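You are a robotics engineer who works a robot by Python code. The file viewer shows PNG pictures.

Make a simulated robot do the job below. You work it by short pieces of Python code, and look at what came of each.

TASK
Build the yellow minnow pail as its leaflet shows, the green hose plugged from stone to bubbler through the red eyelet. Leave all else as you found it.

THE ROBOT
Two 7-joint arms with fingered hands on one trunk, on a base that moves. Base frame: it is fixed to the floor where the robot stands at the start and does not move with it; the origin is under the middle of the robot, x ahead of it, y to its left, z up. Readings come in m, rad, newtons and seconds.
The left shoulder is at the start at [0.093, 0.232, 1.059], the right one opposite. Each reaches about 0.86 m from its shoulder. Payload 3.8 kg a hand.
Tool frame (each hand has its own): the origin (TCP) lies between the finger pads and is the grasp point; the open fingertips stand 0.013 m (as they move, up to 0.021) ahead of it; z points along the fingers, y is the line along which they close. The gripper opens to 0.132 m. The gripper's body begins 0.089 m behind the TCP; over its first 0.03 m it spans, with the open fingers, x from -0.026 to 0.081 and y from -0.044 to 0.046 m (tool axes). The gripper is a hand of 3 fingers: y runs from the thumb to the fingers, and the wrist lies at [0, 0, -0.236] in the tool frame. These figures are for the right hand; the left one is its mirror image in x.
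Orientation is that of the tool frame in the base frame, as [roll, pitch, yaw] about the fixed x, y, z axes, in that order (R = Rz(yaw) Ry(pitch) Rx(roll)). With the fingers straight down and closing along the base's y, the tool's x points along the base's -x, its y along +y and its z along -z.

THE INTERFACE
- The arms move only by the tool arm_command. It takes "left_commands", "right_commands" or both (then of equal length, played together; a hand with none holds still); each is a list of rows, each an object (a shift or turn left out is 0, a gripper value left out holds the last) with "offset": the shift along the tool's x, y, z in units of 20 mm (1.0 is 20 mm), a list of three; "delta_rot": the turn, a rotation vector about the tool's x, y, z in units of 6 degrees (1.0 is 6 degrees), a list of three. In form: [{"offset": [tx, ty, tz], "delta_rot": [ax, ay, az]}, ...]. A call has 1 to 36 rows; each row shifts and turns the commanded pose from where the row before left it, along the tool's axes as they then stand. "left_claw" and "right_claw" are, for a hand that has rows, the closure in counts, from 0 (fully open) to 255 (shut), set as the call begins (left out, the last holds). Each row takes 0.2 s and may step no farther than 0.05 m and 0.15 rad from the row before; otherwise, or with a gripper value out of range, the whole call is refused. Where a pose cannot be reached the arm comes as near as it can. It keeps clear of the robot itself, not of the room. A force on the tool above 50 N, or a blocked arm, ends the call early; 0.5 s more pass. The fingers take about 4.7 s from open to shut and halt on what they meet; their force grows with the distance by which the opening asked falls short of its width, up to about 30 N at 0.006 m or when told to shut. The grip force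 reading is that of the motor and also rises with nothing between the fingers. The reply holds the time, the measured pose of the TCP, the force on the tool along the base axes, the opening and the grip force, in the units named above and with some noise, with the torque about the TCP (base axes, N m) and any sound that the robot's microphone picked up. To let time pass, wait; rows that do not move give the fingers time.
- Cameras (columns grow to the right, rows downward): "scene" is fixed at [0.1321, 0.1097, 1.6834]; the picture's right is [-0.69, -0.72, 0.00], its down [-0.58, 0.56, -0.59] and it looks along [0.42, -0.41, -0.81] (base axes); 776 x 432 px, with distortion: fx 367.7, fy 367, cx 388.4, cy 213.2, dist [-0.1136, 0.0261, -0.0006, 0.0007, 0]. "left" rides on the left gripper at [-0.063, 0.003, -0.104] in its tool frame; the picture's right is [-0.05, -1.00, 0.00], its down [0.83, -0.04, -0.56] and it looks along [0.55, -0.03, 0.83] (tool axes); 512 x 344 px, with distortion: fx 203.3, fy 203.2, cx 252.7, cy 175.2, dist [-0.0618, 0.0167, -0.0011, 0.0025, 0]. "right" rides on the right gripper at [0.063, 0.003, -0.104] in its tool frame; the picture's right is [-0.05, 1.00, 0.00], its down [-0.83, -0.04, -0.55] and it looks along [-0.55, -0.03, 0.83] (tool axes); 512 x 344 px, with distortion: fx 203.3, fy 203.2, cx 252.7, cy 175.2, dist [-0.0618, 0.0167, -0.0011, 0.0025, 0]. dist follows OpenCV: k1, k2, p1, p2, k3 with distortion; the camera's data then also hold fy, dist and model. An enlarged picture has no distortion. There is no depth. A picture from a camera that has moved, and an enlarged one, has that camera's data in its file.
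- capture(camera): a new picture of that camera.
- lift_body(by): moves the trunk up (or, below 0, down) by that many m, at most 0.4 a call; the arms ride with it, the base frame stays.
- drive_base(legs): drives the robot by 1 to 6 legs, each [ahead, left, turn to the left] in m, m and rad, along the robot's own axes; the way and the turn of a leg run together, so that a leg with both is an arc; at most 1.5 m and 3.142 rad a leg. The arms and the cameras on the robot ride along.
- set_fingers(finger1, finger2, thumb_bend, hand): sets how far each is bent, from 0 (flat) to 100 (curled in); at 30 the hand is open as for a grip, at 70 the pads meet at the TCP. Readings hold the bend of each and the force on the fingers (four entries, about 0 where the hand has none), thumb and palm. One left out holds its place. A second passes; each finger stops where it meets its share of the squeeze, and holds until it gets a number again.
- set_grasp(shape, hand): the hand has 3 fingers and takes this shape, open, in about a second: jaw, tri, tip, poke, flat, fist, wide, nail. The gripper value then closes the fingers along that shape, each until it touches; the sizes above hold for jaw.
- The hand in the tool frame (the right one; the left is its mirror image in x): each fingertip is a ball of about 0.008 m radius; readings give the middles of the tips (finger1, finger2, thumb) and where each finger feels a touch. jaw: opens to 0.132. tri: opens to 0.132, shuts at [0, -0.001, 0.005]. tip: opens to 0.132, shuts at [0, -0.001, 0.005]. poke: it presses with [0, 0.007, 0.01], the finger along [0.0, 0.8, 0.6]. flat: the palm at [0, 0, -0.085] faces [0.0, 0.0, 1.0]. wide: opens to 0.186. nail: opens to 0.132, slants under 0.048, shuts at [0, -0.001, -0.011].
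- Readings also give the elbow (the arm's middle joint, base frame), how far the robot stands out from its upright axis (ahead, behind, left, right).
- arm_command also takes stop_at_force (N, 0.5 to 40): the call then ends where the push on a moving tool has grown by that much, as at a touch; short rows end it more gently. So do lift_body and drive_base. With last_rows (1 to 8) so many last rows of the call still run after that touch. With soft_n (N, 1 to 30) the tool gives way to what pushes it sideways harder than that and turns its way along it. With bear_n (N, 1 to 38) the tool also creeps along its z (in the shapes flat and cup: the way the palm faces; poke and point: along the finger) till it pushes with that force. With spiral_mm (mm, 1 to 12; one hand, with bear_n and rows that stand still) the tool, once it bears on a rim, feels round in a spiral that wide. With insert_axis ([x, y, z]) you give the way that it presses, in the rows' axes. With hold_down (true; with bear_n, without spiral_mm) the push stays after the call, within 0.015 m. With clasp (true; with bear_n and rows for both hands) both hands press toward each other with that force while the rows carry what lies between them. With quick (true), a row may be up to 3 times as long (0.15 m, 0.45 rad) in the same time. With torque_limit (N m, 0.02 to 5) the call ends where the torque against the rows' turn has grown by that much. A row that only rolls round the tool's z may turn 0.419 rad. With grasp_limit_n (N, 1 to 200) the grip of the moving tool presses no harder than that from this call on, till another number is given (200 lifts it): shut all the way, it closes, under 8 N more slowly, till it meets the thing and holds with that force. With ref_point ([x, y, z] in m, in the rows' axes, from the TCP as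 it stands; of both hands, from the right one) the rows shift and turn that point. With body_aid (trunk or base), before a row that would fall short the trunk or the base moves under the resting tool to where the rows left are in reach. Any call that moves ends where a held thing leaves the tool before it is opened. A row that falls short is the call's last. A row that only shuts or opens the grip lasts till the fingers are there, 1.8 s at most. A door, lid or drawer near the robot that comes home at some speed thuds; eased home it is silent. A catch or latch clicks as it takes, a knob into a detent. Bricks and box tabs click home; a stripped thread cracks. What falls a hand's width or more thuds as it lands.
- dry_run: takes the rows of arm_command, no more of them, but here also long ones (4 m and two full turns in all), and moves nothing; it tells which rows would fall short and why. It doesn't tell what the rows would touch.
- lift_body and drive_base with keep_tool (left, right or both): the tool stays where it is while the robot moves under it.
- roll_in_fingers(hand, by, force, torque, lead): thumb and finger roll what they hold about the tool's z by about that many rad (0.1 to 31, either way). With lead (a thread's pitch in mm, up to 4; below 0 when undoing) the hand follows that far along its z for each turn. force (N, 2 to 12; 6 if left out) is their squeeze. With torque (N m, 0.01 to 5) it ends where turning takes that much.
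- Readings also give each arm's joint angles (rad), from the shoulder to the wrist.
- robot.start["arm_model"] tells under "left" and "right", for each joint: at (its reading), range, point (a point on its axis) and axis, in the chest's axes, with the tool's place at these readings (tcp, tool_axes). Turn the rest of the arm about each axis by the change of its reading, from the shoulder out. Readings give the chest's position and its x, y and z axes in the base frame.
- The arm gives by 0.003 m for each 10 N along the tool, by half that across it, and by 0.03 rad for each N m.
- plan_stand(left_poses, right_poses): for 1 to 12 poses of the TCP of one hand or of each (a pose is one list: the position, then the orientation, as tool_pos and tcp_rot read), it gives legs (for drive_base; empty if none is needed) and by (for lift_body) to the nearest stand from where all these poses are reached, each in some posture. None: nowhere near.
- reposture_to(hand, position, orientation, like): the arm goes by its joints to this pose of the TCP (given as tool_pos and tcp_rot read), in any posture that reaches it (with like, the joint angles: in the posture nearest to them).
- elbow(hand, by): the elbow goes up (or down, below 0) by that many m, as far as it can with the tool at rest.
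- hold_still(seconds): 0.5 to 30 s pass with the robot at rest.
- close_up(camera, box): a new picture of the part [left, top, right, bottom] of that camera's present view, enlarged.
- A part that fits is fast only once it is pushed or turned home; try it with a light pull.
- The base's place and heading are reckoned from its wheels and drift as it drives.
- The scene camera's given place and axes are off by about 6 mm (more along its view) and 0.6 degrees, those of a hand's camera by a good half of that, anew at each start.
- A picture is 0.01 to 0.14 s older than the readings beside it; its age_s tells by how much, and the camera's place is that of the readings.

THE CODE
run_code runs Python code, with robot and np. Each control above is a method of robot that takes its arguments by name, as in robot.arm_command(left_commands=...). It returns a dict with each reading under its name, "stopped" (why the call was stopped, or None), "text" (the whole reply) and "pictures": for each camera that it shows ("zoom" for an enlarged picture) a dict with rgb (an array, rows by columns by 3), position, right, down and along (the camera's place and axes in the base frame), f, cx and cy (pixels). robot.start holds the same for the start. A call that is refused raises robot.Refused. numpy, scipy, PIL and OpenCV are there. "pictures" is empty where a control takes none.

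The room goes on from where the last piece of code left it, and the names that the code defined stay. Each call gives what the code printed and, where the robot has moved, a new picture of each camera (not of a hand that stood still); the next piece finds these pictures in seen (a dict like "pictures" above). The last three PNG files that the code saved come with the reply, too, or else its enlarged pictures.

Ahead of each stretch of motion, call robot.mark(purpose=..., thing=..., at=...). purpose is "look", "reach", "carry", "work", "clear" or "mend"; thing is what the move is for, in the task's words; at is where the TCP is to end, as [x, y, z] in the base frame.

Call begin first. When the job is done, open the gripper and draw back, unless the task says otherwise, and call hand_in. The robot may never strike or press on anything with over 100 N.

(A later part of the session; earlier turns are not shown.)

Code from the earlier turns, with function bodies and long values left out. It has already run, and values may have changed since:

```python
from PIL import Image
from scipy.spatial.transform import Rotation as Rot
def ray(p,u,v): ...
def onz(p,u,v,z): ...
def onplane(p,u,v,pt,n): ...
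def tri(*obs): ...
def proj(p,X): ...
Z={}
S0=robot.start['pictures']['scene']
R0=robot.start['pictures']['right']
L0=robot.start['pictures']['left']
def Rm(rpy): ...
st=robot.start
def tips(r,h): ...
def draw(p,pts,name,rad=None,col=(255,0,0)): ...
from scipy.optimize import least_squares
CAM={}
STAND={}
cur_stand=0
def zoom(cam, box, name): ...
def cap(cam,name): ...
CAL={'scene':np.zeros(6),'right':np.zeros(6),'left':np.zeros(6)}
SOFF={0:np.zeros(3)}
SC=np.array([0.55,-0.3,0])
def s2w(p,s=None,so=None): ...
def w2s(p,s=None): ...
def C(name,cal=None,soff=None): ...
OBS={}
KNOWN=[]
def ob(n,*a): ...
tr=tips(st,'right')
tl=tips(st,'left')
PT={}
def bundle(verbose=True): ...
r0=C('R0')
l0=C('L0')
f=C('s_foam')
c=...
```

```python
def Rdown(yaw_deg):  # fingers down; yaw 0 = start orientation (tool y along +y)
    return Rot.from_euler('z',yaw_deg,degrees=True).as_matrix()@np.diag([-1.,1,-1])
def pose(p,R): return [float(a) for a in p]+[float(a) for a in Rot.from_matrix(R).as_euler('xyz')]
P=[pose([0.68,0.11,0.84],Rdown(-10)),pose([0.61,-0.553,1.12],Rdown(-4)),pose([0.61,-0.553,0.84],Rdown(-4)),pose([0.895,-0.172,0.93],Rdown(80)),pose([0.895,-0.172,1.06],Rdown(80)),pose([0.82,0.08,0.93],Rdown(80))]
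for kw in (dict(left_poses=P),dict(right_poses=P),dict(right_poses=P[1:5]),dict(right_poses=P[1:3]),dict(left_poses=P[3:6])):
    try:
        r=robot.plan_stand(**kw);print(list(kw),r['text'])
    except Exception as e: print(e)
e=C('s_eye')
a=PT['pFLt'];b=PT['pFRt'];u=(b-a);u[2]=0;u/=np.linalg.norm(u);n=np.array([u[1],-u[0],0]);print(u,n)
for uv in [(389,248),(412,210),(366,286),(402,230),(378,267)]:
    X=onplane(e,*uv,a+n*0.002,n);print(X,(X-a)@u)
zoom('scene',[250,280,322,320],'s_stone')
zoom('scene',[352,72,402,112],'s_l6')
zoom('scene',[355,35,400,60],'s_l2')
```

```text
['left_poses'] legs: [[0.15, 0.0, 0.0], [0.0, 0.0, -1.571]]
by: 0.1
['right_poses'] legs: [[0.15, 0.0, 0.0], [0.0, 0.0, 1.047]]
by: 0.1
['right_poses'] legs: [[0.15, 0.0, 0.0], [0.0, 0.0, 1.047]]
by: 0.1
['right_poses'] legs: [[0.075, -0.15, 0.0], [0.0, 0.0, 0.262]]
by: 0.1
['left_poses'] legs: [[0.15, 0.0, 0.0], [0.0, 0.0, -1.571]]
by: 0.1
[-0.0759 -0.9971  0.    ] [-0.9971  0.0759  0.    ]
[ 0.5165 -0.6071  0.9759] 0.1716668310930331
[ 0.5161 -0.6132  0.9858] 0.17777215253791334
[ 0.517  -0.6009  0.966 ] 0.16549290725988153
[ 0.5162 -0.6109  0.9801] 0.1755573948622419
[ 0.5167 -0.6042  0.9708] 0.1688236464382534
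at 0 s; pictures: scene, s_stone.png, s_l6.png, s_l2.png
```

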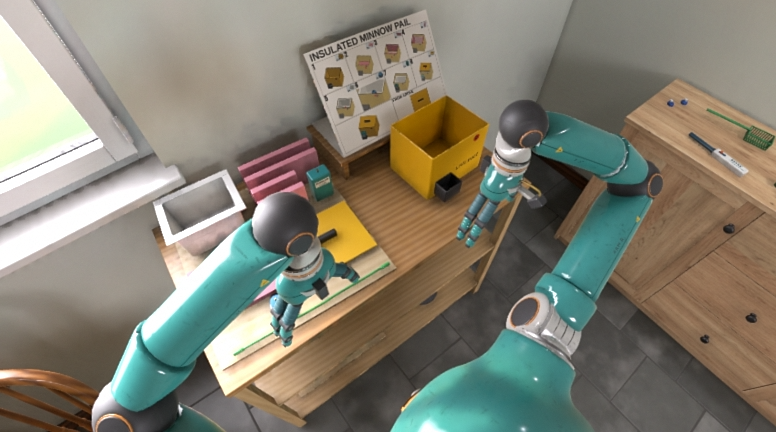

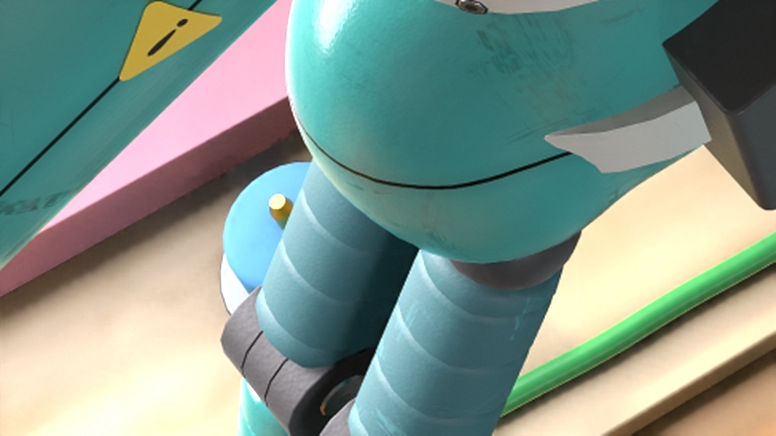

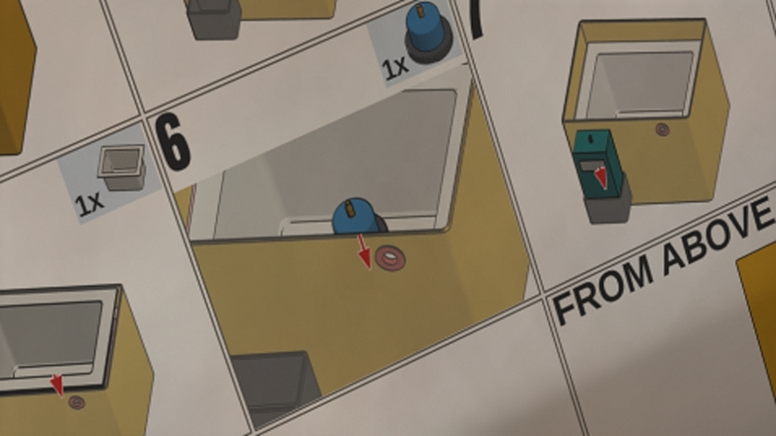

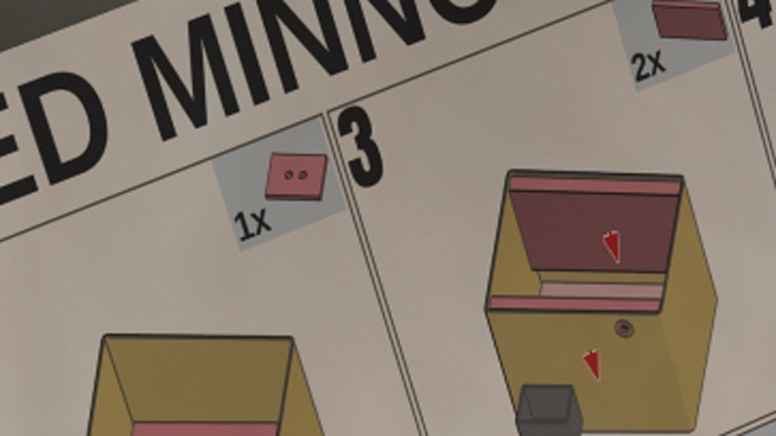

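```python
AM=robot.start['arm_model']
def rotm(a,t):
    x,y,z=a;c=np.cos(t);s=np.sin(t);Cc=1-c
    return np.array([[c+x*x*Cc,x*y*Cc-z*s,x*z*Cc+y*s],[y*x*Cc+z*s,c+y*y*Cc,y*z*Cc-x*s],[z*x*Cc-y*s,z*y*Cc+x*s,c+z*z*Cc]])
for h in AM:
    m=AM[h];m['P']=np.array(m['point']);m['A']=np.array(m['axis']);m['A']/=np.linalg.norm(m['A'],axis=1)[:,None];m['rg']=np.array(m['range']);m['q0']=np.array(m['at']);m['T']=np.array(m['tcp']);m['RT']=np.array(m['tool_axes']).T
def chest(r): return np.array(r['chest position']),np.array(r['chest axes']).T
def fk(h,q,ch):
    m=AM[h];R=ch[1].copy();t=ch[0].copy();pts=[];ax=[]
    for i in range(7):
        pts.append(R@m['P'][i]+t);ax.append(R@m['A'][i])
        Ri=rotm(m['A'][i],q[i]-m['q0'][i]);t=t+R@(m['P'][i]-Ri@m['P'][i]);R=R@Ri
    return R@m['T']+t,R@m['RT'],np.array(pts),np.array(ax)
def rv(R): return Rot.from_matrix(R).as_rotvec()
def ik(h,p,R,ch,q,it=80,mid=0.0):
    m=AM[h];q=np.array(q,float);lo=m['rg'][:,0]+0.003;hi=m['rg'][:,1]-0.003
    for k in range(it):
        t,Rt,pts,ax=fk(h,q,ch);e=np.r_[p-t,0.2*rv(R@Rt.T)]
        if np.linalg.norm(e)<1e-4 and (mid==0 or k>20): break
        J=np.vstack([np.cross(ax,t-pts).T,0.2*ax.T]);w=np.ones(7)
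        for _ in range(3):
            Jw=J*w;Ji=Jw.T@np.linalg.inv(Jw@Jw.T+1e-4*np.eye(6));dq=Ji@e
            if mid and k<20:
                g=-((q-(lo+hi)/2)/((hi-lo)/2))**5*mid*w;dq+=g-Ji@(Jw@g)
            bl=((q<=lo)&(dq<0))|((q>=hi)&(dq>0))
            if not bl.any(): break
            w[bl]=0
        dq*=min(1,0.3/(np.abs(dq).max()+1e-9));q=np.clip(q+dq,lo,hi)
    return q,np.linalg.norm(e)
for h in AM:
    t,R,pts,ax=fk(h,st[h+'_joint angles'],chest(st));print(t,st[h+'_tool_pos'],rv(R@Rm(st[h+'_tcp_rot']).T));print(pts)
s=C('S0')
print('sideboard corner',onz(s,626,118,0.85),onz(s,680,80,0.85),onz(s,775,215,0.85),'floor',onz(s,557,243,0),onz(s,770,410,0))
print('chair',onz(s,95,400,0.9),onz(s,50,373,0.9))
print('sill',onz(s,184,182,0.95),onz(s,0,265,0.95))
print('stone',onz(C('s_stone'),279,204,0.87))
print('floor foam FL',onz(C('r_fl'),368,212,0.844),onz(C('r_fl'),238,332,0.844),onz(C('r_fl'),222,200,0.844))
print('knees',[onz(C('l_feet'),200,93,z) for z in (0.4,0.45,0.5)],[onz(C('l_feet'),310,98,z) for z in (0.4,0.45,0.5)])
print('leaflet stand',onz(C('s_bub'),515,186,0.89),'leaflet top',[onz(s,305,53,z) for z in (1.1,1.15,1.2)],[onz(s,427,10,z) for z in (1.1,1.15,1.2)])
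```

```text
[0.3704 0.0336 1.1109] [0.3708, 0.0335, 1.1091] [0.0003 0.0012 0.0004]
[[0.0653 0.1742 1.0354]
 [0.0935 0.2325 1.0591]
 [0.1772 0.2599 1.0992]
 [0.3736 0.2981 1.2077]
 [0.39   0.2163 1.2623]
 [0.3707 0.0336 1.3473]
 [0.3706 0.0336 1.2923]]
[ 0.2932 -0.3279  1.0903] [0.2926, -0.3282, 1.089] [-0.0021 -0.0013 -0.0022]
[[ 0.0653 -0.1736  1.0354]
 [ 0.0862 -0.2394  1.0356]
 [ 0.0909 -0.3282  1.0737]
 [ 0.1209 -0.5256  1.1828]
 [ 0.1829 -0.4753  1.2425]
 [ 0.2926 -0.3276  1.3266]
 [ 0.2928 -0.3277  1.2717]]
sideboard corner [ 0.2735 -1.2396  0.85  ] [ 0.2145 -1.6882  0.85  ] [-0.2715 -1.1721  0.85  ] floor [ 0.2277 -1.2626  0.    ] [-0.9452 -1.2123  0.    ]
chair [0.6093 0.481  0.9   ] [0.7323 0.5416 0.9   ]
sill [0.9694 0.0712 0.95  ] [1.0573 0.5456 0.95  ]
stone [0.556  0.0678 0.87  ]
floor foam FL [0.6225 0.2319 0.844 ] [0.75   0.2091 0.844 ] [0.6056 0.1292 0.844 ]
knees [array([0.1454, 0.103 , 0.4   ]), array([0.163 , 0.0989, 0.45  ]), array([0.1806, 0.0949, 0.5   ])] [array([ 0.1464, -0.1103,  0.4   ]), array([ 0.164 , -0.1011,  0.45  ]), array([ 0.1815, -0.092 ,  0.5   ])]
leaflet stand [ 0.767  -0.3105  0.89  ] leaflet top [array([ 1.0282, -0.41  ,  1.1   ]), array([ 0.9505, -0.3652,  1.15  ]), array([ 0.8729, -0.3204,  1.2   ])] [array([ 0.9691, -0.8802,  1.1   ]), array([ 0.8965, -0.7949,  1.15  ]), array([ 0.824 , -0.7095,  1.2   ])]
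at 0 s; pictures: none, as the robot has not moved
```

```python
robot.mark(purpose="reach",thing="pink floor foam",at=[0.68,0.11,0.84])
r=robot.lift_body(by=0.12);print(r['text']);last=r
```

```text
time: 2.0
left_tool_pos: [0.3732, 0.0323, 1.2277]
left_tcp_rot: [3.141, -0.006, 3.141]
left_wrist_force: [0.4, 0.4, 0.2]
left_wrist_torque: [0.01, 0.0, 0.04]
left_finger_gap: 0.1318
left_finger_force: 0.1
left_shape: jaw
left_bend: [30.0, 30.0, 30.0]
left_finger forces: [0.0, 0.1, 0.0, 0.1, 0.0, 0.0]
left_fingertips: [[-0.0112, 0.0735, 0.0053], [0.0119, 0.0744, 0.0051], [-0.0003, -0.0756, 0.0044]]
left_joint angles: [2.086, 0.735, -0.927, 1.597, -1.115, 2.009, -0.07]
left_elbow: [0.3257, 0.2939, 1.3289]
right_tool_pos: [0.2932, -0.3292, 1.2066]
right_tcp_rot: [3.139, -0.003, -3.14]
right_wrist_force: [0.0, -0.3, 0.2]
right_wrist_torque: [0.0, 0.03, 0.04]
right_finger_gap: 0.1318
right_finger_force: 0.0
right_shape: jaw
right_bend: [30.0, 30.0, 30.0]
right_finger forces: [0.1, 0.1, 0.1, 0.0, 0.0, 0.0]
right_fingertips: [[0.0119, 0.0741, 0.0045], [-0.0119, 0.0746, 0.0052], [-0.0001, -0.0753, 0.004]]
right_joint angles: [0.468, 2.428, 0.136, 1.958, -0.634, 1.599, 2.056]
right_elbow: [0.0239, -0.4504, 1.412]
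trunk travel left (down, up): [-0.465, 0.016]
robot x, y, heading: [-0.0011, 0.0037, 0.002]
stands out: [0.46, 0.28, 0.364, 0.531]
chest position: [-0.0015, -0.0004, 1.1698]
chest axes: [[0.9797, 0.0001, -0.2002], [-0.0001, 1.0, 0.0002], [0.2002, -0.0001, 0.9797]]
at 2 s; pictures: scene, right, left
```

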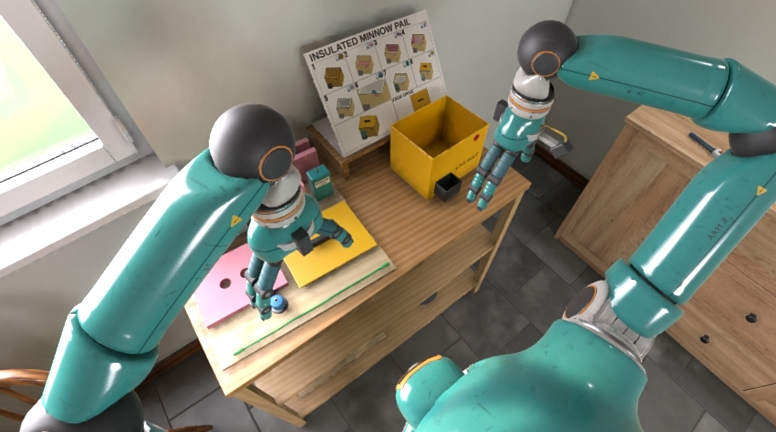

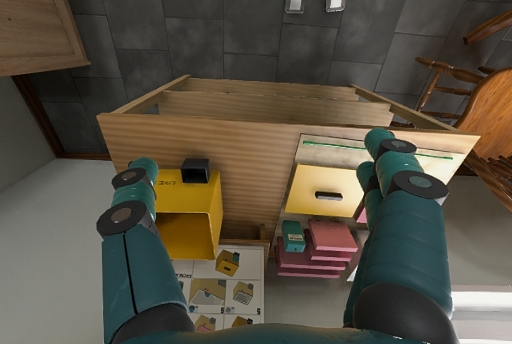

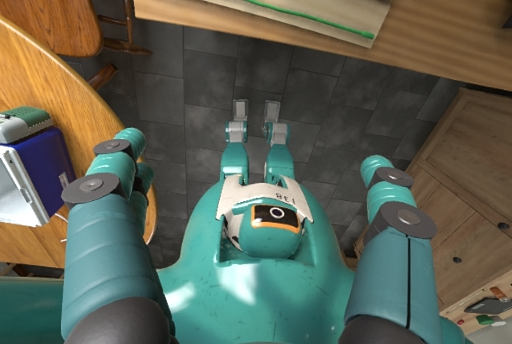

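```python
for k,n in (('scene','S1'),('right','R1'),('left','L1')):
    Z[n]=seen[k];CAM[n]=k;STAND[n]=0
zoom('scene',[185,240,300,335],'s1_fl')
zoom('scene',[255,288,300,318],'s1_stone')
zoom('scene',[275,195,385,290],'s1_lid')
```

```text
at 2 s; pictures: s1_fl.png, s1_stone.png, s1_lid.png
```

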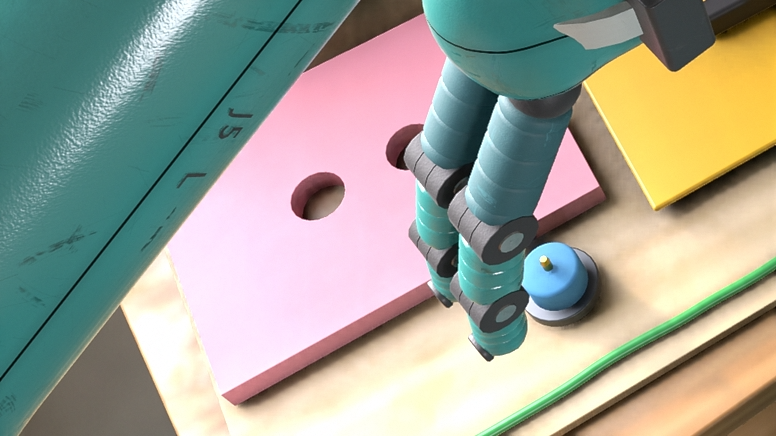

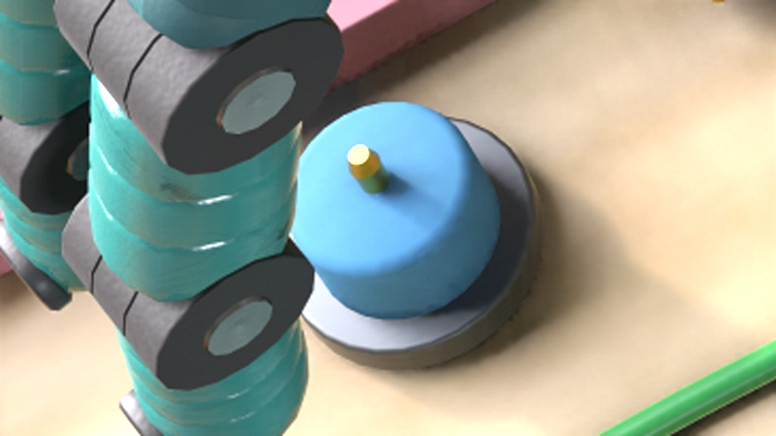

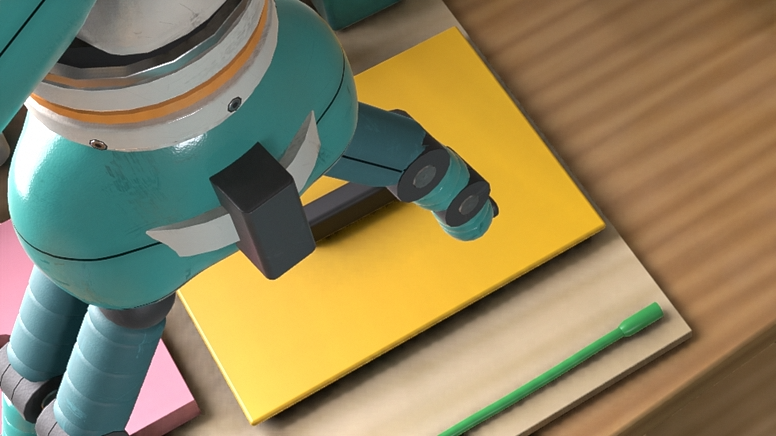

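```python
zoom('right',[150,150,240,265],'r1_p')
zoom('right',[272,210,362,285],'r1_bub')
zoom('right',[280,128,370,220],'r1_lid')
```

```text
at 2 s; pictures: r1_p.png, r1_bub.png, r1_lid.png
```

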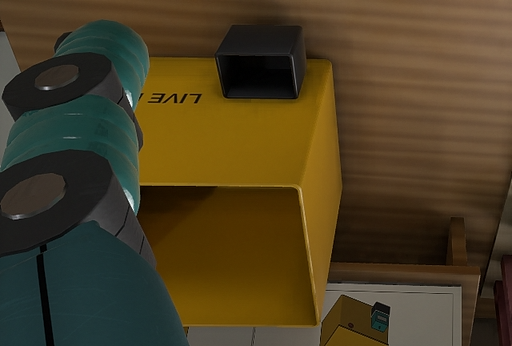

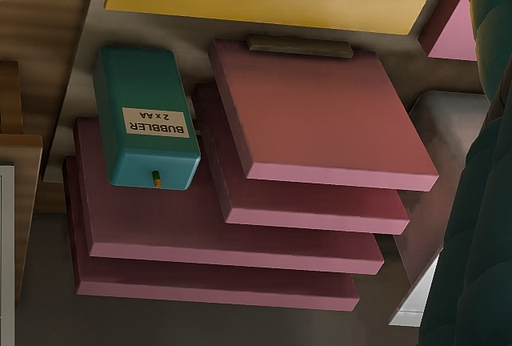

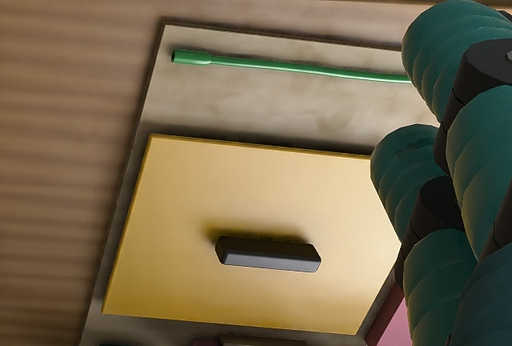

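```python
ob('pFLt',('r1_p',303,183));ob('pBLt',('r1_p',320,327));ob('kFLt',('r1_p',294,54));ob('kFRt',('r1_p',215,53))
ob('bdFR',('r1_lid',164,24));ob('lidFR',('r1_lid',151,137));ob('lidBR',('r1_lid',102,314));ob('hoseR',('r1_lid',173,56));ob('hoseRc',('r1_lid',211,59))
ob('bubnip',('r1_bub',158,187));ob('lab1',('r1_bub',126,134));ob('lab2',('r1_bub',189,139));ob('lab3',('r1_bub',183,112));ob('lab4',('r1_bub',122,108))
ob('f1Rf',('r1_bub',252,163));ob('f1Rb',('r1_bub',245,178));ob('f2Rb',('r1_bub',225,222));ob('f3Rb',('r1_bub',89,255));ob('f4Rb',('r1_bub',76,293))
ob('f2Lb',('r1_bub',401,234),('s_foam',179,327));ob('f3Lb',('r1_bub',376,274),('s_foam',140,265));ob('f4Lb',('r1_bub',352,311),('s_foam',107,205));ob('f1Lb',('r1_bub',429,191),('s_foam',216,393))
ob('linBR',('r1_bub',388,325),('s_lin',490,45))
ob('flFL',('s1_fl',222,394),('r_fl',368,212))
bundle()
f=C('s1_fl');zt=PT['flFL'][2]
print('FR',onz(f,598,187,zt),'left edge',onz(f,166,247,zt),'back edge',onz(f,304,71,zt),onz(f,423,14,zt),'right edge',onz(f,569,128,zt))
print('hole L',onz(f,318,196,zt),[onz(f,*uv,zt) for uv in [(291,203),(345,188),(324,172),(311,220)]])
print('hole R',onz(f,412,147,zt))
print('FL bottom',onplane(f,235,405,PT['flFL'],[1,0,0]))
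f=C('s1_stone')
for z in (0.858,0.862,0.866): print('stone top',onz(f,376,185,z))
print('base',onz(f,415,245,0.828),onz(f,540,215,0.828),onz(f,400,368,0.828))
d=(np.array([0.556,0.068,0.86])-f['position'])@f['along'];print('mm/px',1000*d/f['f'])
print('lid FL',onz(C('s1_lid'),252,423,0.8435))
```

```text
pFLt [ 0.5294 -0.4334  0.998 ] [1.4, 0.5, 0.5]
pBLt [ 0.7    -0.4471  0.9992] [0.3, 0.6, 1.0]
pFRt [ 0.5137 -0.6552  0.9968] [0.1, 0.2]
kFLt [ 0.4841 -0.4514  0.8905] [1.4, 0.3, 0.9]
kFRt [ 0.4775 -0.5151  0.8919] [0.4, 0.3, 0.9]
bdFR [ 0.4323 -0.2106  0.8321] [0.2, 0.9, 0.1, 0.8]
bdFL [0.5146 0.2556 0.8385] [0.0, 0.1]
lidFR [ 0.5116 -0.2172  0.8482] [0.5, 0.7, 0.6]
lidBR [ 0.6854 -0.2477  0.8482] [0.1, 0.6, 0.6]
hoseR [ 0.453  -0.2044  0.8391] [0.4, 0.3, 0.2, 0.5]
hoseRc [ 0.4567 -0.1778  0.8405] [0.1, 0.7, 0.1, 1.0]
hoseL [0.5232 0.2166 0.8471] [0.2, 0.7]
hoseLc [0.5201 0.1917 0.8436] [0.1, 0.1]
bubnip [ 0.7558 -0.2241  0.9445] [0.1, 0.5, 0.4]
lab1 [ 0.7334 -0.2417  0.9178] [0.4, 0.3, 0.8]
lab2 [ 0.7409 -0.1991  0.9182] [0.3, 0.2, 0.7]
lab3 [ 0.7399 -0.1986  0.8971] [0.3, 0.5, 0.3]
lab4 [ 0.7323 -0.2414  0.8972] [0.3, 0.9, 0.5]
f1Rf [ 0.7343 -0.1635  0.9446] [0.6, 0.5, 1.0]
f1Rb [ 0.7499 -0.1665  0.9447] [0.5, 0.5, 0.6]
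f2Rb [ 0.7978 -0.1753  0.9451] [0.3, 0.5, 0.1]
f3Rb [ 0.8325 -0.2686  0.9439] [0.1, 0.2, 0.2]
f4Rb [ 0.8811 -0.2773  0.9438] [0.1, 0.2, 0.2]
f2Lb [ 0.8194 -0.0505  0.9464] [0.4, 0.2]
f3Lb [ 0.8691 -0.058   0.9458] [0.3, 0.1]
f4Lb [ 0.9166 -0.0671  0.9465] [0.1, 0.0]
f1Lb [ 0.7717 -0.0417  0.9461] [0.3, 0.2]
linBR [ 0.9297 -0.0389  0.951 ] [0.2, 0.1]
flFL [0.6191 0.2305 0.8561] [0.2, 0.4]
Ks_rt(275, 228) [ 0.3045 -0.2536  1.0838] [0.4]
Ks_rt(376, 305) [ 0.2807 -0.2541  1.0845] [1.3]
Ks_lt(399, 285) [0.359  0.1079 1.104 ] [1.4]
Ks_lt2(370, 255) [ 0.371  -0.0421  1.1047] [0.8]
{'scene': array([ 0.0063,  0.0026,  0.0026, -0.0037, -0.0044,  0.0016]), 'right': array([-0.0018,  0.0007, -0.0065, -0.0005,  0.0071,  0.0101]), 'left': array([-0.001 ,  0.0006,  0.0046, -0.0018, -0.0025, -0.0004])} {0: array([0., 0., 0.])}
FR [0.5809 0.0218 0.8561] left edge [0.7164 0.2143 0.8561] back edge [0.7641 0.1047 0.8561] [0.7497 0.0331 0.8561] right edge [0.6234 0.0126 0.8561]
hole L [0.6857 0.1386 0.8561] [array([0.6924, 0.1517, 0.8561]), array([0.6796, 0.1252, 0.8561]), array([0.6967, 0.1288, 0.8561]), array([0.6753, 0.1486, 0.8561])]
hole R [0.6758 0.0845 0.8561]
FL bottom [0.6191 0.2308 0.8393]
stone top [0.5581 0.069  0.858 ]
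stone top [0.556  0.0692 0.862 ]
stone top [0.5539 0.0693 0.866 ]
base [0.5596 0.0689 0.828 ] [0.5489 0.0498 0.828 ] [0.5426 0.0834 0.828 ]
mm/px 0.17129949226077779
lid FL [0.5544 0.0047 0.8435]
at 2 s; pictures: none, as the robot has not moved
```

```python
for n in ['R0','rp','rp2','r_lid','r_bub','r_fl','R1','r1_p','r1_bub','r1_lid']:
    print(n,Z[n]['position'],Z[n]['right'],Z[n]['along'],Z[n]['f'],Z[n]['cx'],Z[n]['cy'])
for i in range(3):
    r=robot.capture(camera='right');print([k for k in r if k not in('pictures',)][:8], r.get('right_tool_pos'),r.get('right_tcp_rot'))
for h in AM:
    t,R,pts,ax=fk(h,last[h+'_joint angles'],chest(last));print(t,last[h+'_tool_pos'],rv(R@Rm(last[h+'_tcp_rot']).T),pts[1])
```

```text
R0 [ 0.231  -0.324   1.1932] [ 0.053   0.9986 -0.0003] [ 0.5559 -0.0298 -0.8307] 203.3 252.7 175.2
rp [ 0.231  -0.324   1.1932] [ 0.053   0.9986 -0.0003] [ 0.5559 -0.0298 -0.8307] 1123.0 581.9 3.7
rp2 [ 0.231  -0.324   1.1932] [ 0.053   0.9986 -0.0003] [ 0.5559 -0.0298 -0.8307] 922.1 576.9 -320.1
r_lid [ 0.231  -0.324   1.1932] [ 0.053   0.9986 -0.0003] [ 0.5559 -0.0298 -0.8307] 653.9 19.0 98.5
r_bub [ 0.231  -0.324   1.1932] [ 0.053   0.9986 -0.0003] [ 0.5559 -0.0298 -0.8307] 872.4 -20.0 -302.5
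r_fl [ 0.231  -0.324   1.1932] [ 0.053   0.9986 -0.0003] [ 0.5559 -0.0298 -0.8307] 740.0 -499.0 56.8
R1 [ 0.2322 -0.3259  1.3111] [ 0.051   0.9987 -0.0007] [ 0.5504 -0.0288 -0.8344] 203.3 252.7 175.2
r1_p [ 0.2322 -0.3259  1.3111] [ 0.051   0.9987 -0.0007] [ 0.5504 -0.0288 -0.8344] 594.0 429.5 74.7
r1_bub [ 0.2322 -0.3259  1.3111] [ 0.051   0.9987 -0.0007] [ 0.5504 -0.0288 -0.8344] 894.6 -33.9 -153.6
r1_lid [ 0.2322 -0.3259  1.3111] [ 0.051   0.9987 -0.0007] [ 0.5504 -0.0288 -0.8344] 748.2 -14.2 176.9
['stopped', 'text', 'taken'] None None
['stopped', 'text', 'taken'] None None
['stopped', 'text', 'taken'] None None
[0.3724 0.0326 1.2284] [0.3732, 0.0323, 1.2277] [-0.0011 -0.0005 -0.0021] [0.0412 0.2335 1.1908]
[ 0.2944 -0.3289  1.2076] [0.2932, -0.3292, 1.2066] [-0.0024  0.0005 -0.0001] [ 0.0275 -0.2427  1.166 ]
at 2 s; pictures: none, as the robot has not moved
```

```python
VOFF={}
def vkey(n): return (CAM[n],)+tuple(np.round(Z[n]['position'],4))
def C(name,cal=None,soff=None,voff=None):
    p=dict(Z[name]);c=(cal or CAL)[CAM[name]].copy()
    c=c+(VOFF if voff is None else voff).get(vkey(name),0)
    R=np.array([p['right'],p['down'],p['along']]).T
    th=np.linalg.norm(c[3:])+1e-12
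    pos=p['position']+R@c[:3];R=R@rotm(c[3:]/th,th)
    if CAM[name]!='scene':
        so=(soff or SOFF)[STAND[name]];Rz=rotm([0,0,1],so[2])
        pos=Rz@(pos-SC)+SC+np.array([so[0],so[1],0]);R=Rz@R
    p['position']=pos;p['right'],p['down'],p['along']=R.T;p['R']=R
    return p
LEVEL=[['pFLt','pBLt','pFRt'],['bdFR','bdFL'],['lidFR','lidBR'],['hoseR','hoseL'],['f1Rf','f1Rb','f2Rb','f3Rb','f4Rb','f1Lb','f2Lb','f3Lb','f4Lb'],['kFLt','kFRt']]
ZFIX={}
def camray(n,u,v):
    p=dict(Z[n]);p['right'],p['down'],p['along']=np.eye(3);return ray(p,u,v)[1]
def bundle(verbose=True,only=None):
    names=[n for n in OBS if len(OBS[n])>1]
    sts=[s for s in SOFF if s!=0]
    rep={}
    for n in names:
        for o in OBS[n]: rep.setdefault(vkey(o[0]),o[0])
    for k in KNOWN: rep.setdefault(vkey(k[0]),k[0])
    allv=list(rep);vs=[v for v in allv if v[0]!='scene']
    pi=[];vi=[];dc=[];ff=[]
    for i,n in enumerate(names):
        for p,u,v in OBS[n]: pi.append(i);vi.append(allv.index(vkey(p)));dc.append(camray(p,u,v));ff.append(Z[p]['f'])
    pi,vi,dc,ff=map(np.array,(pi,vi,dc,ff))
    kd=[camray(k[0],*k[2]) for k in KNOWN]
    def unpack(x):
        cal={'scene':x[0:6],'right':x[6:12],'left':x[12:18]}
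        so={0:np.zeros(3)}
        for i,s in enumerate(sts): so[s]=x[18+3*i:21+3*i]
        o=18+3*len(sts)
        return cal,so,{v:x[o+6*i:o+6*i+6] for i,v in enumerate(vs)}
    sig=np.array([.005,.005,.008,.008,.008,.008]+[.0025,.0025,.004,.005,.005,.005]*2+[.02,.02,.02]*len(sts)+[.0006,.0006,.0006,.0015,.0015,.0015]*len(vs))
    def res(x,out=None):
        cal,so,vo=unpack(x);r=[x/sig]
        cs=[C(rep[v],cal,so,vo) for v in allv]
        O=np.array([c['position'] for c in cs])[vi];D=np.einsum('nij,nj->ni',np.array([c['R'] for c in cs])[vi],dc);D/=np.linalg.norm(D,axis=1)[:,None]
        M=np.eye(3)-D[:,:,None]*D[:,None,:];w=np.ones(len(pi))
        for _ in range(2):
            A=np.zeros((len(names),3,3));b=np.zeros((len(names),3));Mw=M*(w*w)[:,None,None]
            np.add.at(A,pi,Mw);np.add.at(b,pi,np.einsum('nij,nj->ni',Mw,O))
            X=np.linalg.solve(A,b[:,:,None])[:,:,0]
            w=1/(0.0002+1.0*np.linalg.norm(X[pi]-O,axis=1)/ff)
        E=np.einsum('nij,nj->ni',M,X[pi]-O);r.append((E*w[:,None]).ravel())
        for g in LEVEL:
            zz=np.array([X[names.index(n),2] for n in g if n in names]);r.append((zz-zz.mean())/0.0007)
        for n,(zv,sg) in ZFIX.items(): r.append([(X[names.index(n),2]-zv)/sg])
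        if out is not None:
            for i,n in enumerate(names): out[n]=(X[i],np.round(1000*np.linalg.norm(E[pi==i],axis=1),1))
        for (nm,Xk,uv,s,sg),d in zip(KNOWN,kd):
            c=cs[allv.index(vkey(nm))];o=c['position'];d=c['R']@d;d/=np.linalg.norm(d);Xk=s2w(Xk,so=so[s]);v=(Xk-o)-d*((Xk-o)@d);r.append(v/sg)
            if out is not None: out['K'+nm+str(uv)]=(Xk,round(1000*np.linalg.norm(v),1))
        return np.concatenate(r)
    x0=np.concatenate([CAL['scene'],CAL['right'],CAL['left']]+[SOFF[s] for s in sts]+[VOFF.get(v,np.zeros(6)) for v in vs])
    s=least_squares(res,x0,x_scale=0.003,loss='soft_l1',f_scale=1.5,max_nfev=25)
    cal,so,vo=unpack(s.x);CAL.update(cal);SOFF.update(so);VOFF.update(vo)
    out={};res(s.x,out)
    for n,(X,e) in out.items():
        PT[n]=X
        if verbose and (only is None or n in only): print(n,X,e)
    print(CAL,SOFF,'cost',s.cost)
bundle();print(VOFF)
```

```text
pFLt [ 0.5318 -0.4362  0.996 ] [1.8 0.5 0.7]
pBLt [ 0.7036 -0.45    0.9969] [0.3 0.4 0.7]
pFRt [ 0.5164 -0.6594  0.9968] [0.1 0.2]
kFLt [ 0.4863 -0.4555  0.8879] [1.6 0.3 1.1]
kFRt [ 0.4797 -0.5195  0.8901] [0.3 0.1 0.4]
bdFR [ 0.4338 -0.2142  0.8274] [0.2 0.8 0.2 0.4]
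bdFL [0.5176 0.2557 0.8265] [0.1 0.5]
lidFR [ 0.5138 -0.2206  0.8431] [0.5 0.5 0.5]
lidBR [ 0.6891 -0.2511  0.8426] [0.1 0.3 0.4]
hoseR [ 0.4547 -0.2079  0.8344] [0.5 0.1 0.3 0.2]
hoseRc [ 0.4585 -0.1812  0.8353] [0.  0.5 0.1 0.7]
hoseL [0.5262 0.2164 0.8358] [0.1 0.5]
hoseLc [0.5231 0.1912 0.8325] [0.1 0.4]
bubnip [ 0.7599 -0.2265  0.9392] [0.2 0.5 0.3]
lab1 [ 0.7374 -0.2444  0.9126] [0.4 0.1 0.7]
lab2 [ 0.7449 -0.2016  0.9125] [0.2 0.4 0.7]
lab3 [ 0.744  -0.2012  0.8912] [0.4 0.4 0.2]
lab4 [ 0.7363 -0.2443  0.8919] [0.3 0.7 0.2]
f1Rf [ 0.7383 -0.1655  0.9388] [0.4 0.3 0.8]
f1Rb [ 0.7541 -0.1685  0.9389] [0.4 0.4 0.4]
f2Rb [ 0.8024 -0.1774  0.9392] [0.2 0.5 0.2]
f3Rb [ 0.8373 -0.2711  0.9389] [0.1 0.1 0.2]
f4Rb [ 0.8863 -0.2799  0.9387] [0.1 0.4 0.2]
f2Lb [ 0.8241 -0.0517  0.9394] [0.6 0.3]
f3Lb [ 0.8742 -0.0592  0.9387] [0.4 0.2]
f4Lb [ 0.9222 -0.0682  0.9393] [0.2 0.1]
f1Lb [ 0.776  -0.043   0.9391] [0.5 0.2]
linBR [ 0.9353 -0.0398  0.9435] [0.1 0.1]
flFL [0.6232 0.2307 0.8443] [0.1 0.3]
Ks_rt(275, 228) [ 0.3045 -0.2536  1.0838] 0.8
Ks_rt(376, 305) [ 0.2807 -0.2541  1.0845] 1.5
Ks_lt(399, 285) [0.359  0.1079 1.104 ] 0.5
Ks_lt2(370, 255) [ 0.371  -0.0421  1.1047] 1.1
{'scene': array([ 0.0032,  0.0048,  0.0025, -0.0005, -0.0006, -0.0037]), 'right': array([-0.0009,  0.0007, -0.004 , -0.0003, -0.0022,  0.0042]), 'left': array([-0.0009,  0.0002,  0.0034, -0.001 , -0.0023, -0.0007])} {0: array([0., 0., 0.])} cost 19.055831526831053
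{('right', np.float64(0.231), np.float64(-0.324), np.float64(1.1932)): array([-0.0004, -0.0002, -0.0001,  0.0001, -0.0011,  0.    ]), ('right', np.float64(0.2322), np.float64(-0.3259), np.float64(1.3111)): array([ 0.0004,  0.0003,  0.0001, -0.0001,  0.0008,  0.0003]), ('left', np.float64(0.4334), np.float64(0.0364), np.float64(1.2138)): array([-0.0001,  0.    ,  0.0001, -0.0001, -0.0002, -0.0001])}
at 2 s; pictures: none, as the robot has not moved
```

```python
zoom('left',[190,80,330,270],'l1_feet')
zoom('right',[150,60,400,135],'r1_shelf')
r1=C('R1');l1=C('L1');s=C('S1')
print('leg feet',onz(r1,190,76,0),onz(r1,352,85,0),onz(s,305,424,0),onz(s,476,291,0))
print('knees',[onz(l1,236,121,z) for z in (0.45,0.5,0.55)],[onz(l1,279,123,z) for z in (0.45,0.5,0.55)])
print('chest front',[onz(l1,262,177,z) for z in (0.95,1.05,1.15)])
print('head',tri((l1,277,213),(s,412,368)))
f=C('s1_fl');zt=0.844
FR=onz(f,598,187,zt);FL=onz(f,222,394,zt);hL=onz(f,318,196,zt);hR=onz(f,412,147,zt)
u=(FL-FR);print(np.linalg.norm(u),np.degrees(np.arctan2(-u[0],u[1])));u/=np.linalg.norm(u);n=np.array([u[1],-u[0],0])
print('depth',(onz(f,304,71,zt)-FR)@n,(onz(f,423,14,zt)-FR)@n,'holes',hL,hR,(hL-FR)@u,(hL-FR)@n,(hR-FR)@u,(hR-FR)@n)
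```

```text
leg feet [ 0.3714 -0.7082  0.    ] [0.4748 0.2658 0.    ] [0.4706 0.2523 0.    ] [ 0.3671 -0.7216  0.    ]
knees [array([0.123 , 0.1002, 0.45  ]), array([0.1407, 0.0966, 0.5   ]), array([0.1583, 0.093 , 0.55  ])] [array([ 0.1234, -0.0919,  0.45  ]), array([ 0.141 , -0.0846,  0.5   ]), array([ 0.1586, -0.0772,  0.55  ])]
chest front [array([0.1713, 0.0046, 0.95  ]), array([0.2403, 0.0131, 1.05  ]), array([0.3092, 0.0216, 1.15  ])]
head (array([ 0.1987, -0.0115,  1.091 ]), [0.0017, 0.0017])
0.21452234767258424 -10.095025100113606
depth 0.16704923134939115 0.16595583301676464 holes [0.6912 0.138  0.844 ] [0.6815 0.0832 0.844 ] 0.13513793028697366 0.08288438174822524 0.07951709738244055 0.08295595674487402
at 2 s; pictures: l1_feet.png, r1_shelf.png
```

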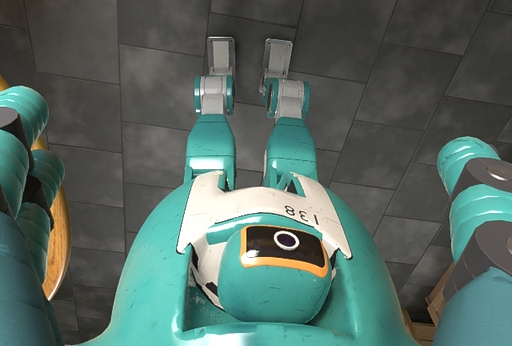

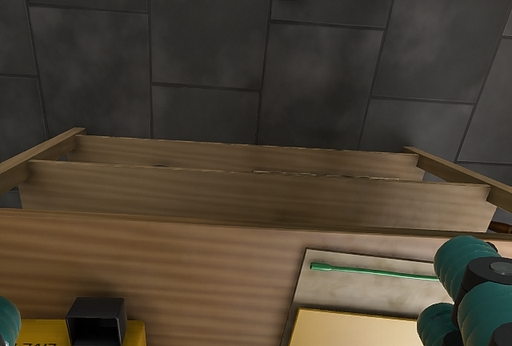

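```python
ch_rel=(np.array([0,0,1.1698]),chest(last)[1])
def chest_at(x,y,th):
    Rz=rotm([0,0,1],np.radians(th));return (Rz@ch_rel[0]+np.array([x,y,0]),Rz@ch_rel[1])
def rx(d): return rotm([1,0,0],np.radians(d))
def ry(d): return rotm([0,1,0],np.radians(d))
def rz(d): return rotm([0,0,1],np.radians(d))
rng=np.random.default_rng(0)
def test(h,ch,poses,q):
    for n,p,R in poses:
        best=None
        for k in range(8):
            qs=np.array(q,float)
            if k: qs[6]=rng.uniform(-3,3);qs[:6]+=rng.normal(0,0.2,6)
            qq,e=ik(h,np.array(p),R,ch,qs,mid=0.3)
            if best is None or e<best[1]: best=(qq,e)
            if e<1e-3: break
        print(n,np.round(best[0],2),round(best[1],4),'elbow',np.round(fk(h,best[0],ch)[2][3],2))
ch=chest_at(0.21,-0.05,28)
pc=np.array([0.61,-0.555,0])
poses=[('fl',[0.686,0.11,0.845],Rdown(-10)@ry(12)),('flup',[0.686,0.11,1.05],Rdown(-10)@ry(12)),('pup',pc+[0,0,1.05],Rdown(-4)@ry(12)),('pdn',pc+[0,0,0.84],Rdown(-4)@ry(12))]
for yw in (80,-100):
    poses+=[('f4',[0.896,-0.173,0.935],Rdown(yw)),('f4up',[0.896,-0.173,1.07],Rdown(yw)),('lin',[0.815,0.088,0.93],Rdown(yw)),('linup',[0.815,0.088,1.08],Rdown(yw))]
for yw in (86,-94,-4,176):
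    poses+=[('pup%d'%yw,pc+[0,0,1.12],Rdown(yw)),('pdn',pc+[0,0,0.95]-0.05*Rdown(yw)[:,1],Rdown(yw)@rx(25))]
test('right',ch,poses,[1.6,0.8,0.9,1.2,-1.0,1.5,0])
print((Rdown(0)@ry(12))[:,2],(Rdown(0)@rx(25))[:,2])
```

```text
fl [ 1.06  0.33 -0.43  1.36 -2.25  2.    3.  ] 0.0 elbow [ 0.61 -0.15  0.99]
flup [ 1.64  0.73 -0.93  1.38 -1.41  1.86 -3.  ] 0.0 elbow [ 0.68 -0.18  1.19]
pup [2.12 0.9  1.77 1.72 0.94 1.39 0.04] 0.0 elbow [ 0.65 -0.26  1.32]
pdn [ 1.45  0.76  2.17  1.72  1.54  1.4  -0.06] 0.0 elbow [ 0.68 -0.26  1.12]
f4 [ 1.31  1.23 -0.99  1.22 -1.61  1.59  0.94] 0.0 elbow [ 0.66 -0.36  1.17]
f4up [ 1.71  1.3  -1.26  1.14 -1.42  1.74  0.9 ] 0.0 elbow [ 0.66 -0.34  1.25]
lin [ 1.6   0.72 -1.21  1.09 -1.62  1.57  1.37] 0.0 elbow [ 0.68 -0.18  1.17]
linup [ 1.93  0.76 -1.38  0.98 -1.34  1.7   1.3 ] 0.0 elbow [ 0.66 -0.17  1.27]
f4 [ 1.56  1.29 -1.45  1.23 -1.37  1.4  -2.22] 0.0 elbow [ 0.66 -0.35  1.21]
f4up [ 1.94  1.32 -1.68  1.14 -1.21  1.59 -2.28] 0.0 elbow [ 0.65 -0.34  1.29]
lin [ 1.74  0.75 -1.51  1.09 -1.39  1.42 -1.79] 0.0 elbow [ 0.68 -0.17  1.21]
linup [ 2.04  0.77 -1.63  0.98 -1.16  1.6  -1.87] 0.0 elbow [ 0.65 -0.16  1.3 ]
pup86 [-1.11  1.27  1.66  1.74 -1.38  2.    0.27] 0.0 elbow [ 0.34 -0.58  1.23]
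pdn [-0.7   0.83  1.18  2.06 -1.89  1.51  0.19] 0.0 elbow [ 0.28 -0.56  1.06]
pup-94 [-1.14  1.27  1.67  1.74 -1.36  1.98 -2.88] 0.0 elbow [ 0.34 -0.58  1.23]
pdn [1.58 0.79 1.94 1.77 1.18 1.52 1.48] 0.0001 elbow [ 0.68 -0.26  1.17]
pup-4 [ 2.33  0.89  1.55  1.77  0.97  1.43 -0.05] 0.0 elbow [ 0.62 -0.26  1.38]
pdn [ 1.69  0.68  1.96  2.07  1.71  1.07 -0.3 ] 0.0 elbow [ 0.68 -0.22  1.19]
pup176 [-1.11  1.27  1.66  1.74 -1.38  2.   -1.3 ] 0.0 elbow [ 0.34 -0.58  1.23]
pdn [-0.81  1.04  1.11  1.75 -1.29  1.68 -1.43] 0.0 elbow [ 0.31 -0.58  1.12]
[-0.2079  0.     -0.9781] [ 0.     -0.4226 -0.9063]
at 2 s; pictures: none, as the robot has not moved
```

```python
robot.mark(purpose="reach",thing="pink floor foam",at=[0.686,0.11,0.845])
r=robot.drive_base(legs=[[0.206,-0.076,0.487]]);print(r['text']);last=r
cur_stand=1;SOFF[1]=np.zeros(3)
```

```text
time: 4.4
left_tool_pos: [0.5204, 0.1796, 1.2311]
left_tcp_rot: [-3.141, 0.0, -2.652]
left_wrist_force: [-0.5, -0.1, 0.3]
left_wrist_torque: [-0.01, 0.02, 0.01]
left_finger_gap: 0.1318
left_finger_force: 0.0
left_shape: jaw
left_bend: [30.0, 30.0, 30.0]
left_finger forces: [0.0, 0.1, 0.0, 0.0, 0.0, 0.1]
left_fingertips: [[-0.0112, 0.0735, 0.0053], [0.0119, 0.0744, 0.0051], [-0.0003, -0.0756, 0.0044]]
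left_joint angles: [2.089, 0.737, -0.927, 1.599, -1.115, 2.011, -0.066]
left_elbow: [0.3594, 0.3912, 1.3288]
right_tool_pos: [0.6216, -0.1759, 1.2101]
right_tcp_rot: [3.14, 0.002, -2.65]
right_wrist_force: [-1.2, -0.4, 0.8]
right_wrist_torque: [-0.03, -0.01, -0.01]
right_finger_gap: 0.1318
right_finger_force: 0.1
right_shape: jaw
right_bend: [30.0, 30.0, 30.0]
right_finger forces: [0.0, 0.1, 0.1, 0.1, 0.1, 0.0]
right_fingertips: [[0.0119, 0.0741, 0.0045], [-0.0119, 0.0746, 0.0052], [-0.0001, -0.0753, 0.004]]
right_joint angles: [0.471, 2.428, 0.138, 1.957, -0.632, 1.6, 2.058]
right_elbow: [0.441, -0.4123, 1.4127]
trunk travel left (down, up): [-0.465, 0.016]
robot x, y, heading: [0.2138, -0.0213, 0.49]
stands out: [0.457, 0.28, 0.365, 0.53]
chest position: [0.2058, -0.0255, 1.1699]
chest axes: [[0.8648, 0.4613, -0.198], [-0.4707, 0.8823, -0.0001], [0.1747, 0.0933, 0.9802]]
at 4 s; pictures: scene, right, left
```

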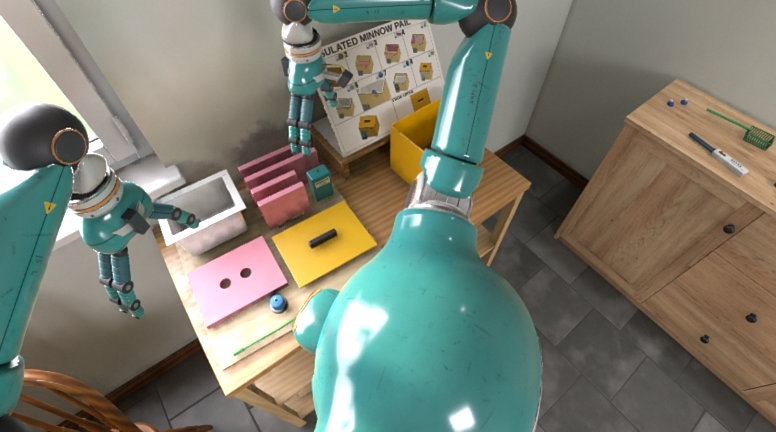

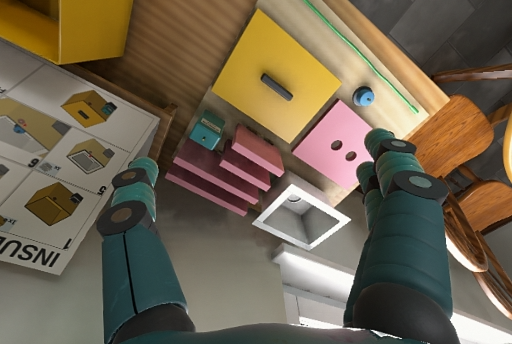

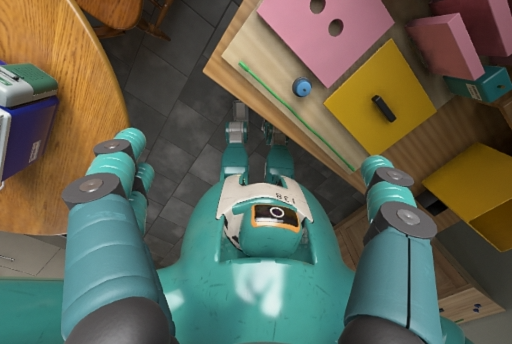

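```python
def keep(tag):
    for k in seen:
        if k=='zoom': continue
        n=k[0].upper()+tag;Z[n]=seen[k];CAM[n]=k;STAND[n]=cur_stand
keep('2')
zoom('scene',[180,230,300,335],'s2_fl')
zoom('right',[285,80,395,195],'r2_fl')
zoom('left',[230,0,400,105],'l2_fl')
```

```text
at 4 s; pictures: s2_fl.png, r2_fl.png, l2_fl.png
```

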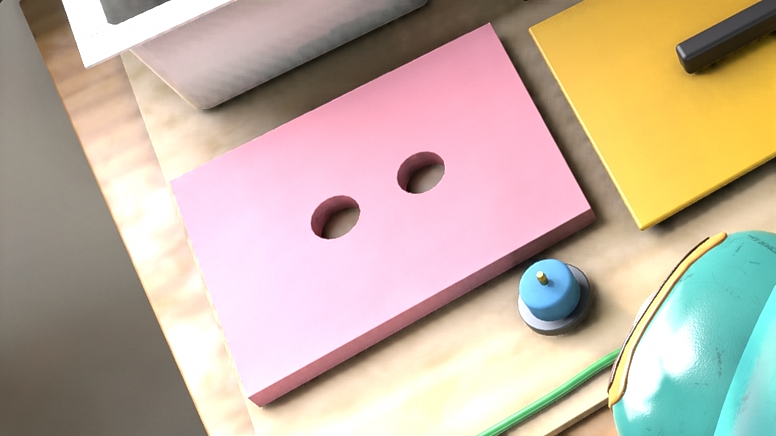

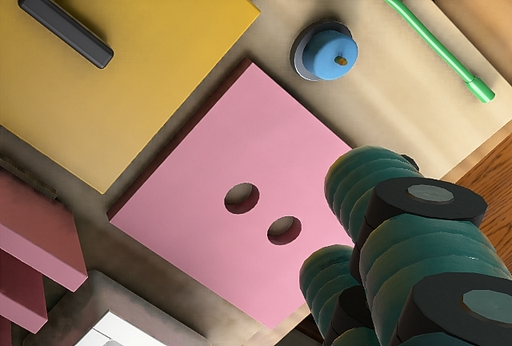

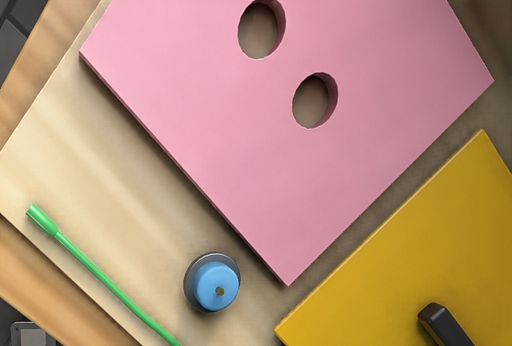

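```python
zoom('scene',[235,135,385,290],'s2_lid')
zoom('right',[205,5,345,150],'r2_lid')
zoom('left',[318,35,445,160],'l2_lid')
```

```text
at 4 s; pictures: s2_lid.png, r2_lid.png, l2_lid.png
```

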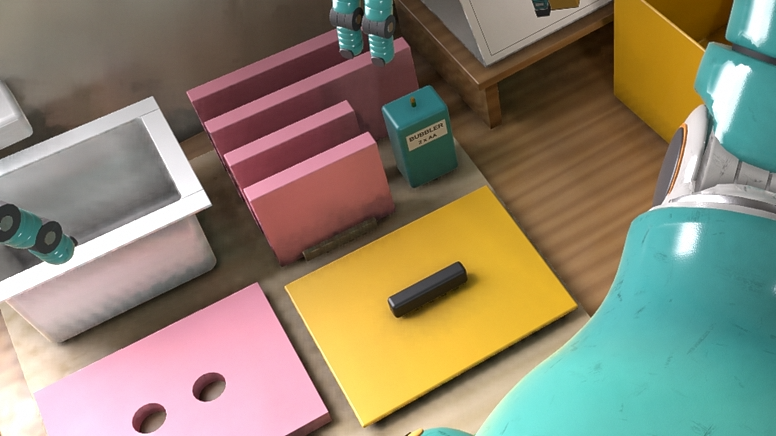

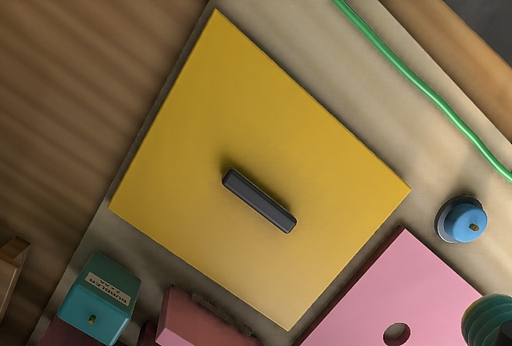

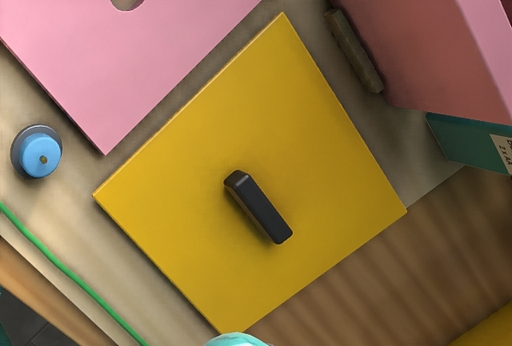

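```python
zoom('right',[245,165,357,255],'r2_lin')
zoom('right',[160,105,290,220],'r2_foam')
zoom('left',[415,135,512,250],'l2_p')
```

```text
at 4 s; pictures: r2_lin.png, r2_foam.png, l2_p.png
```

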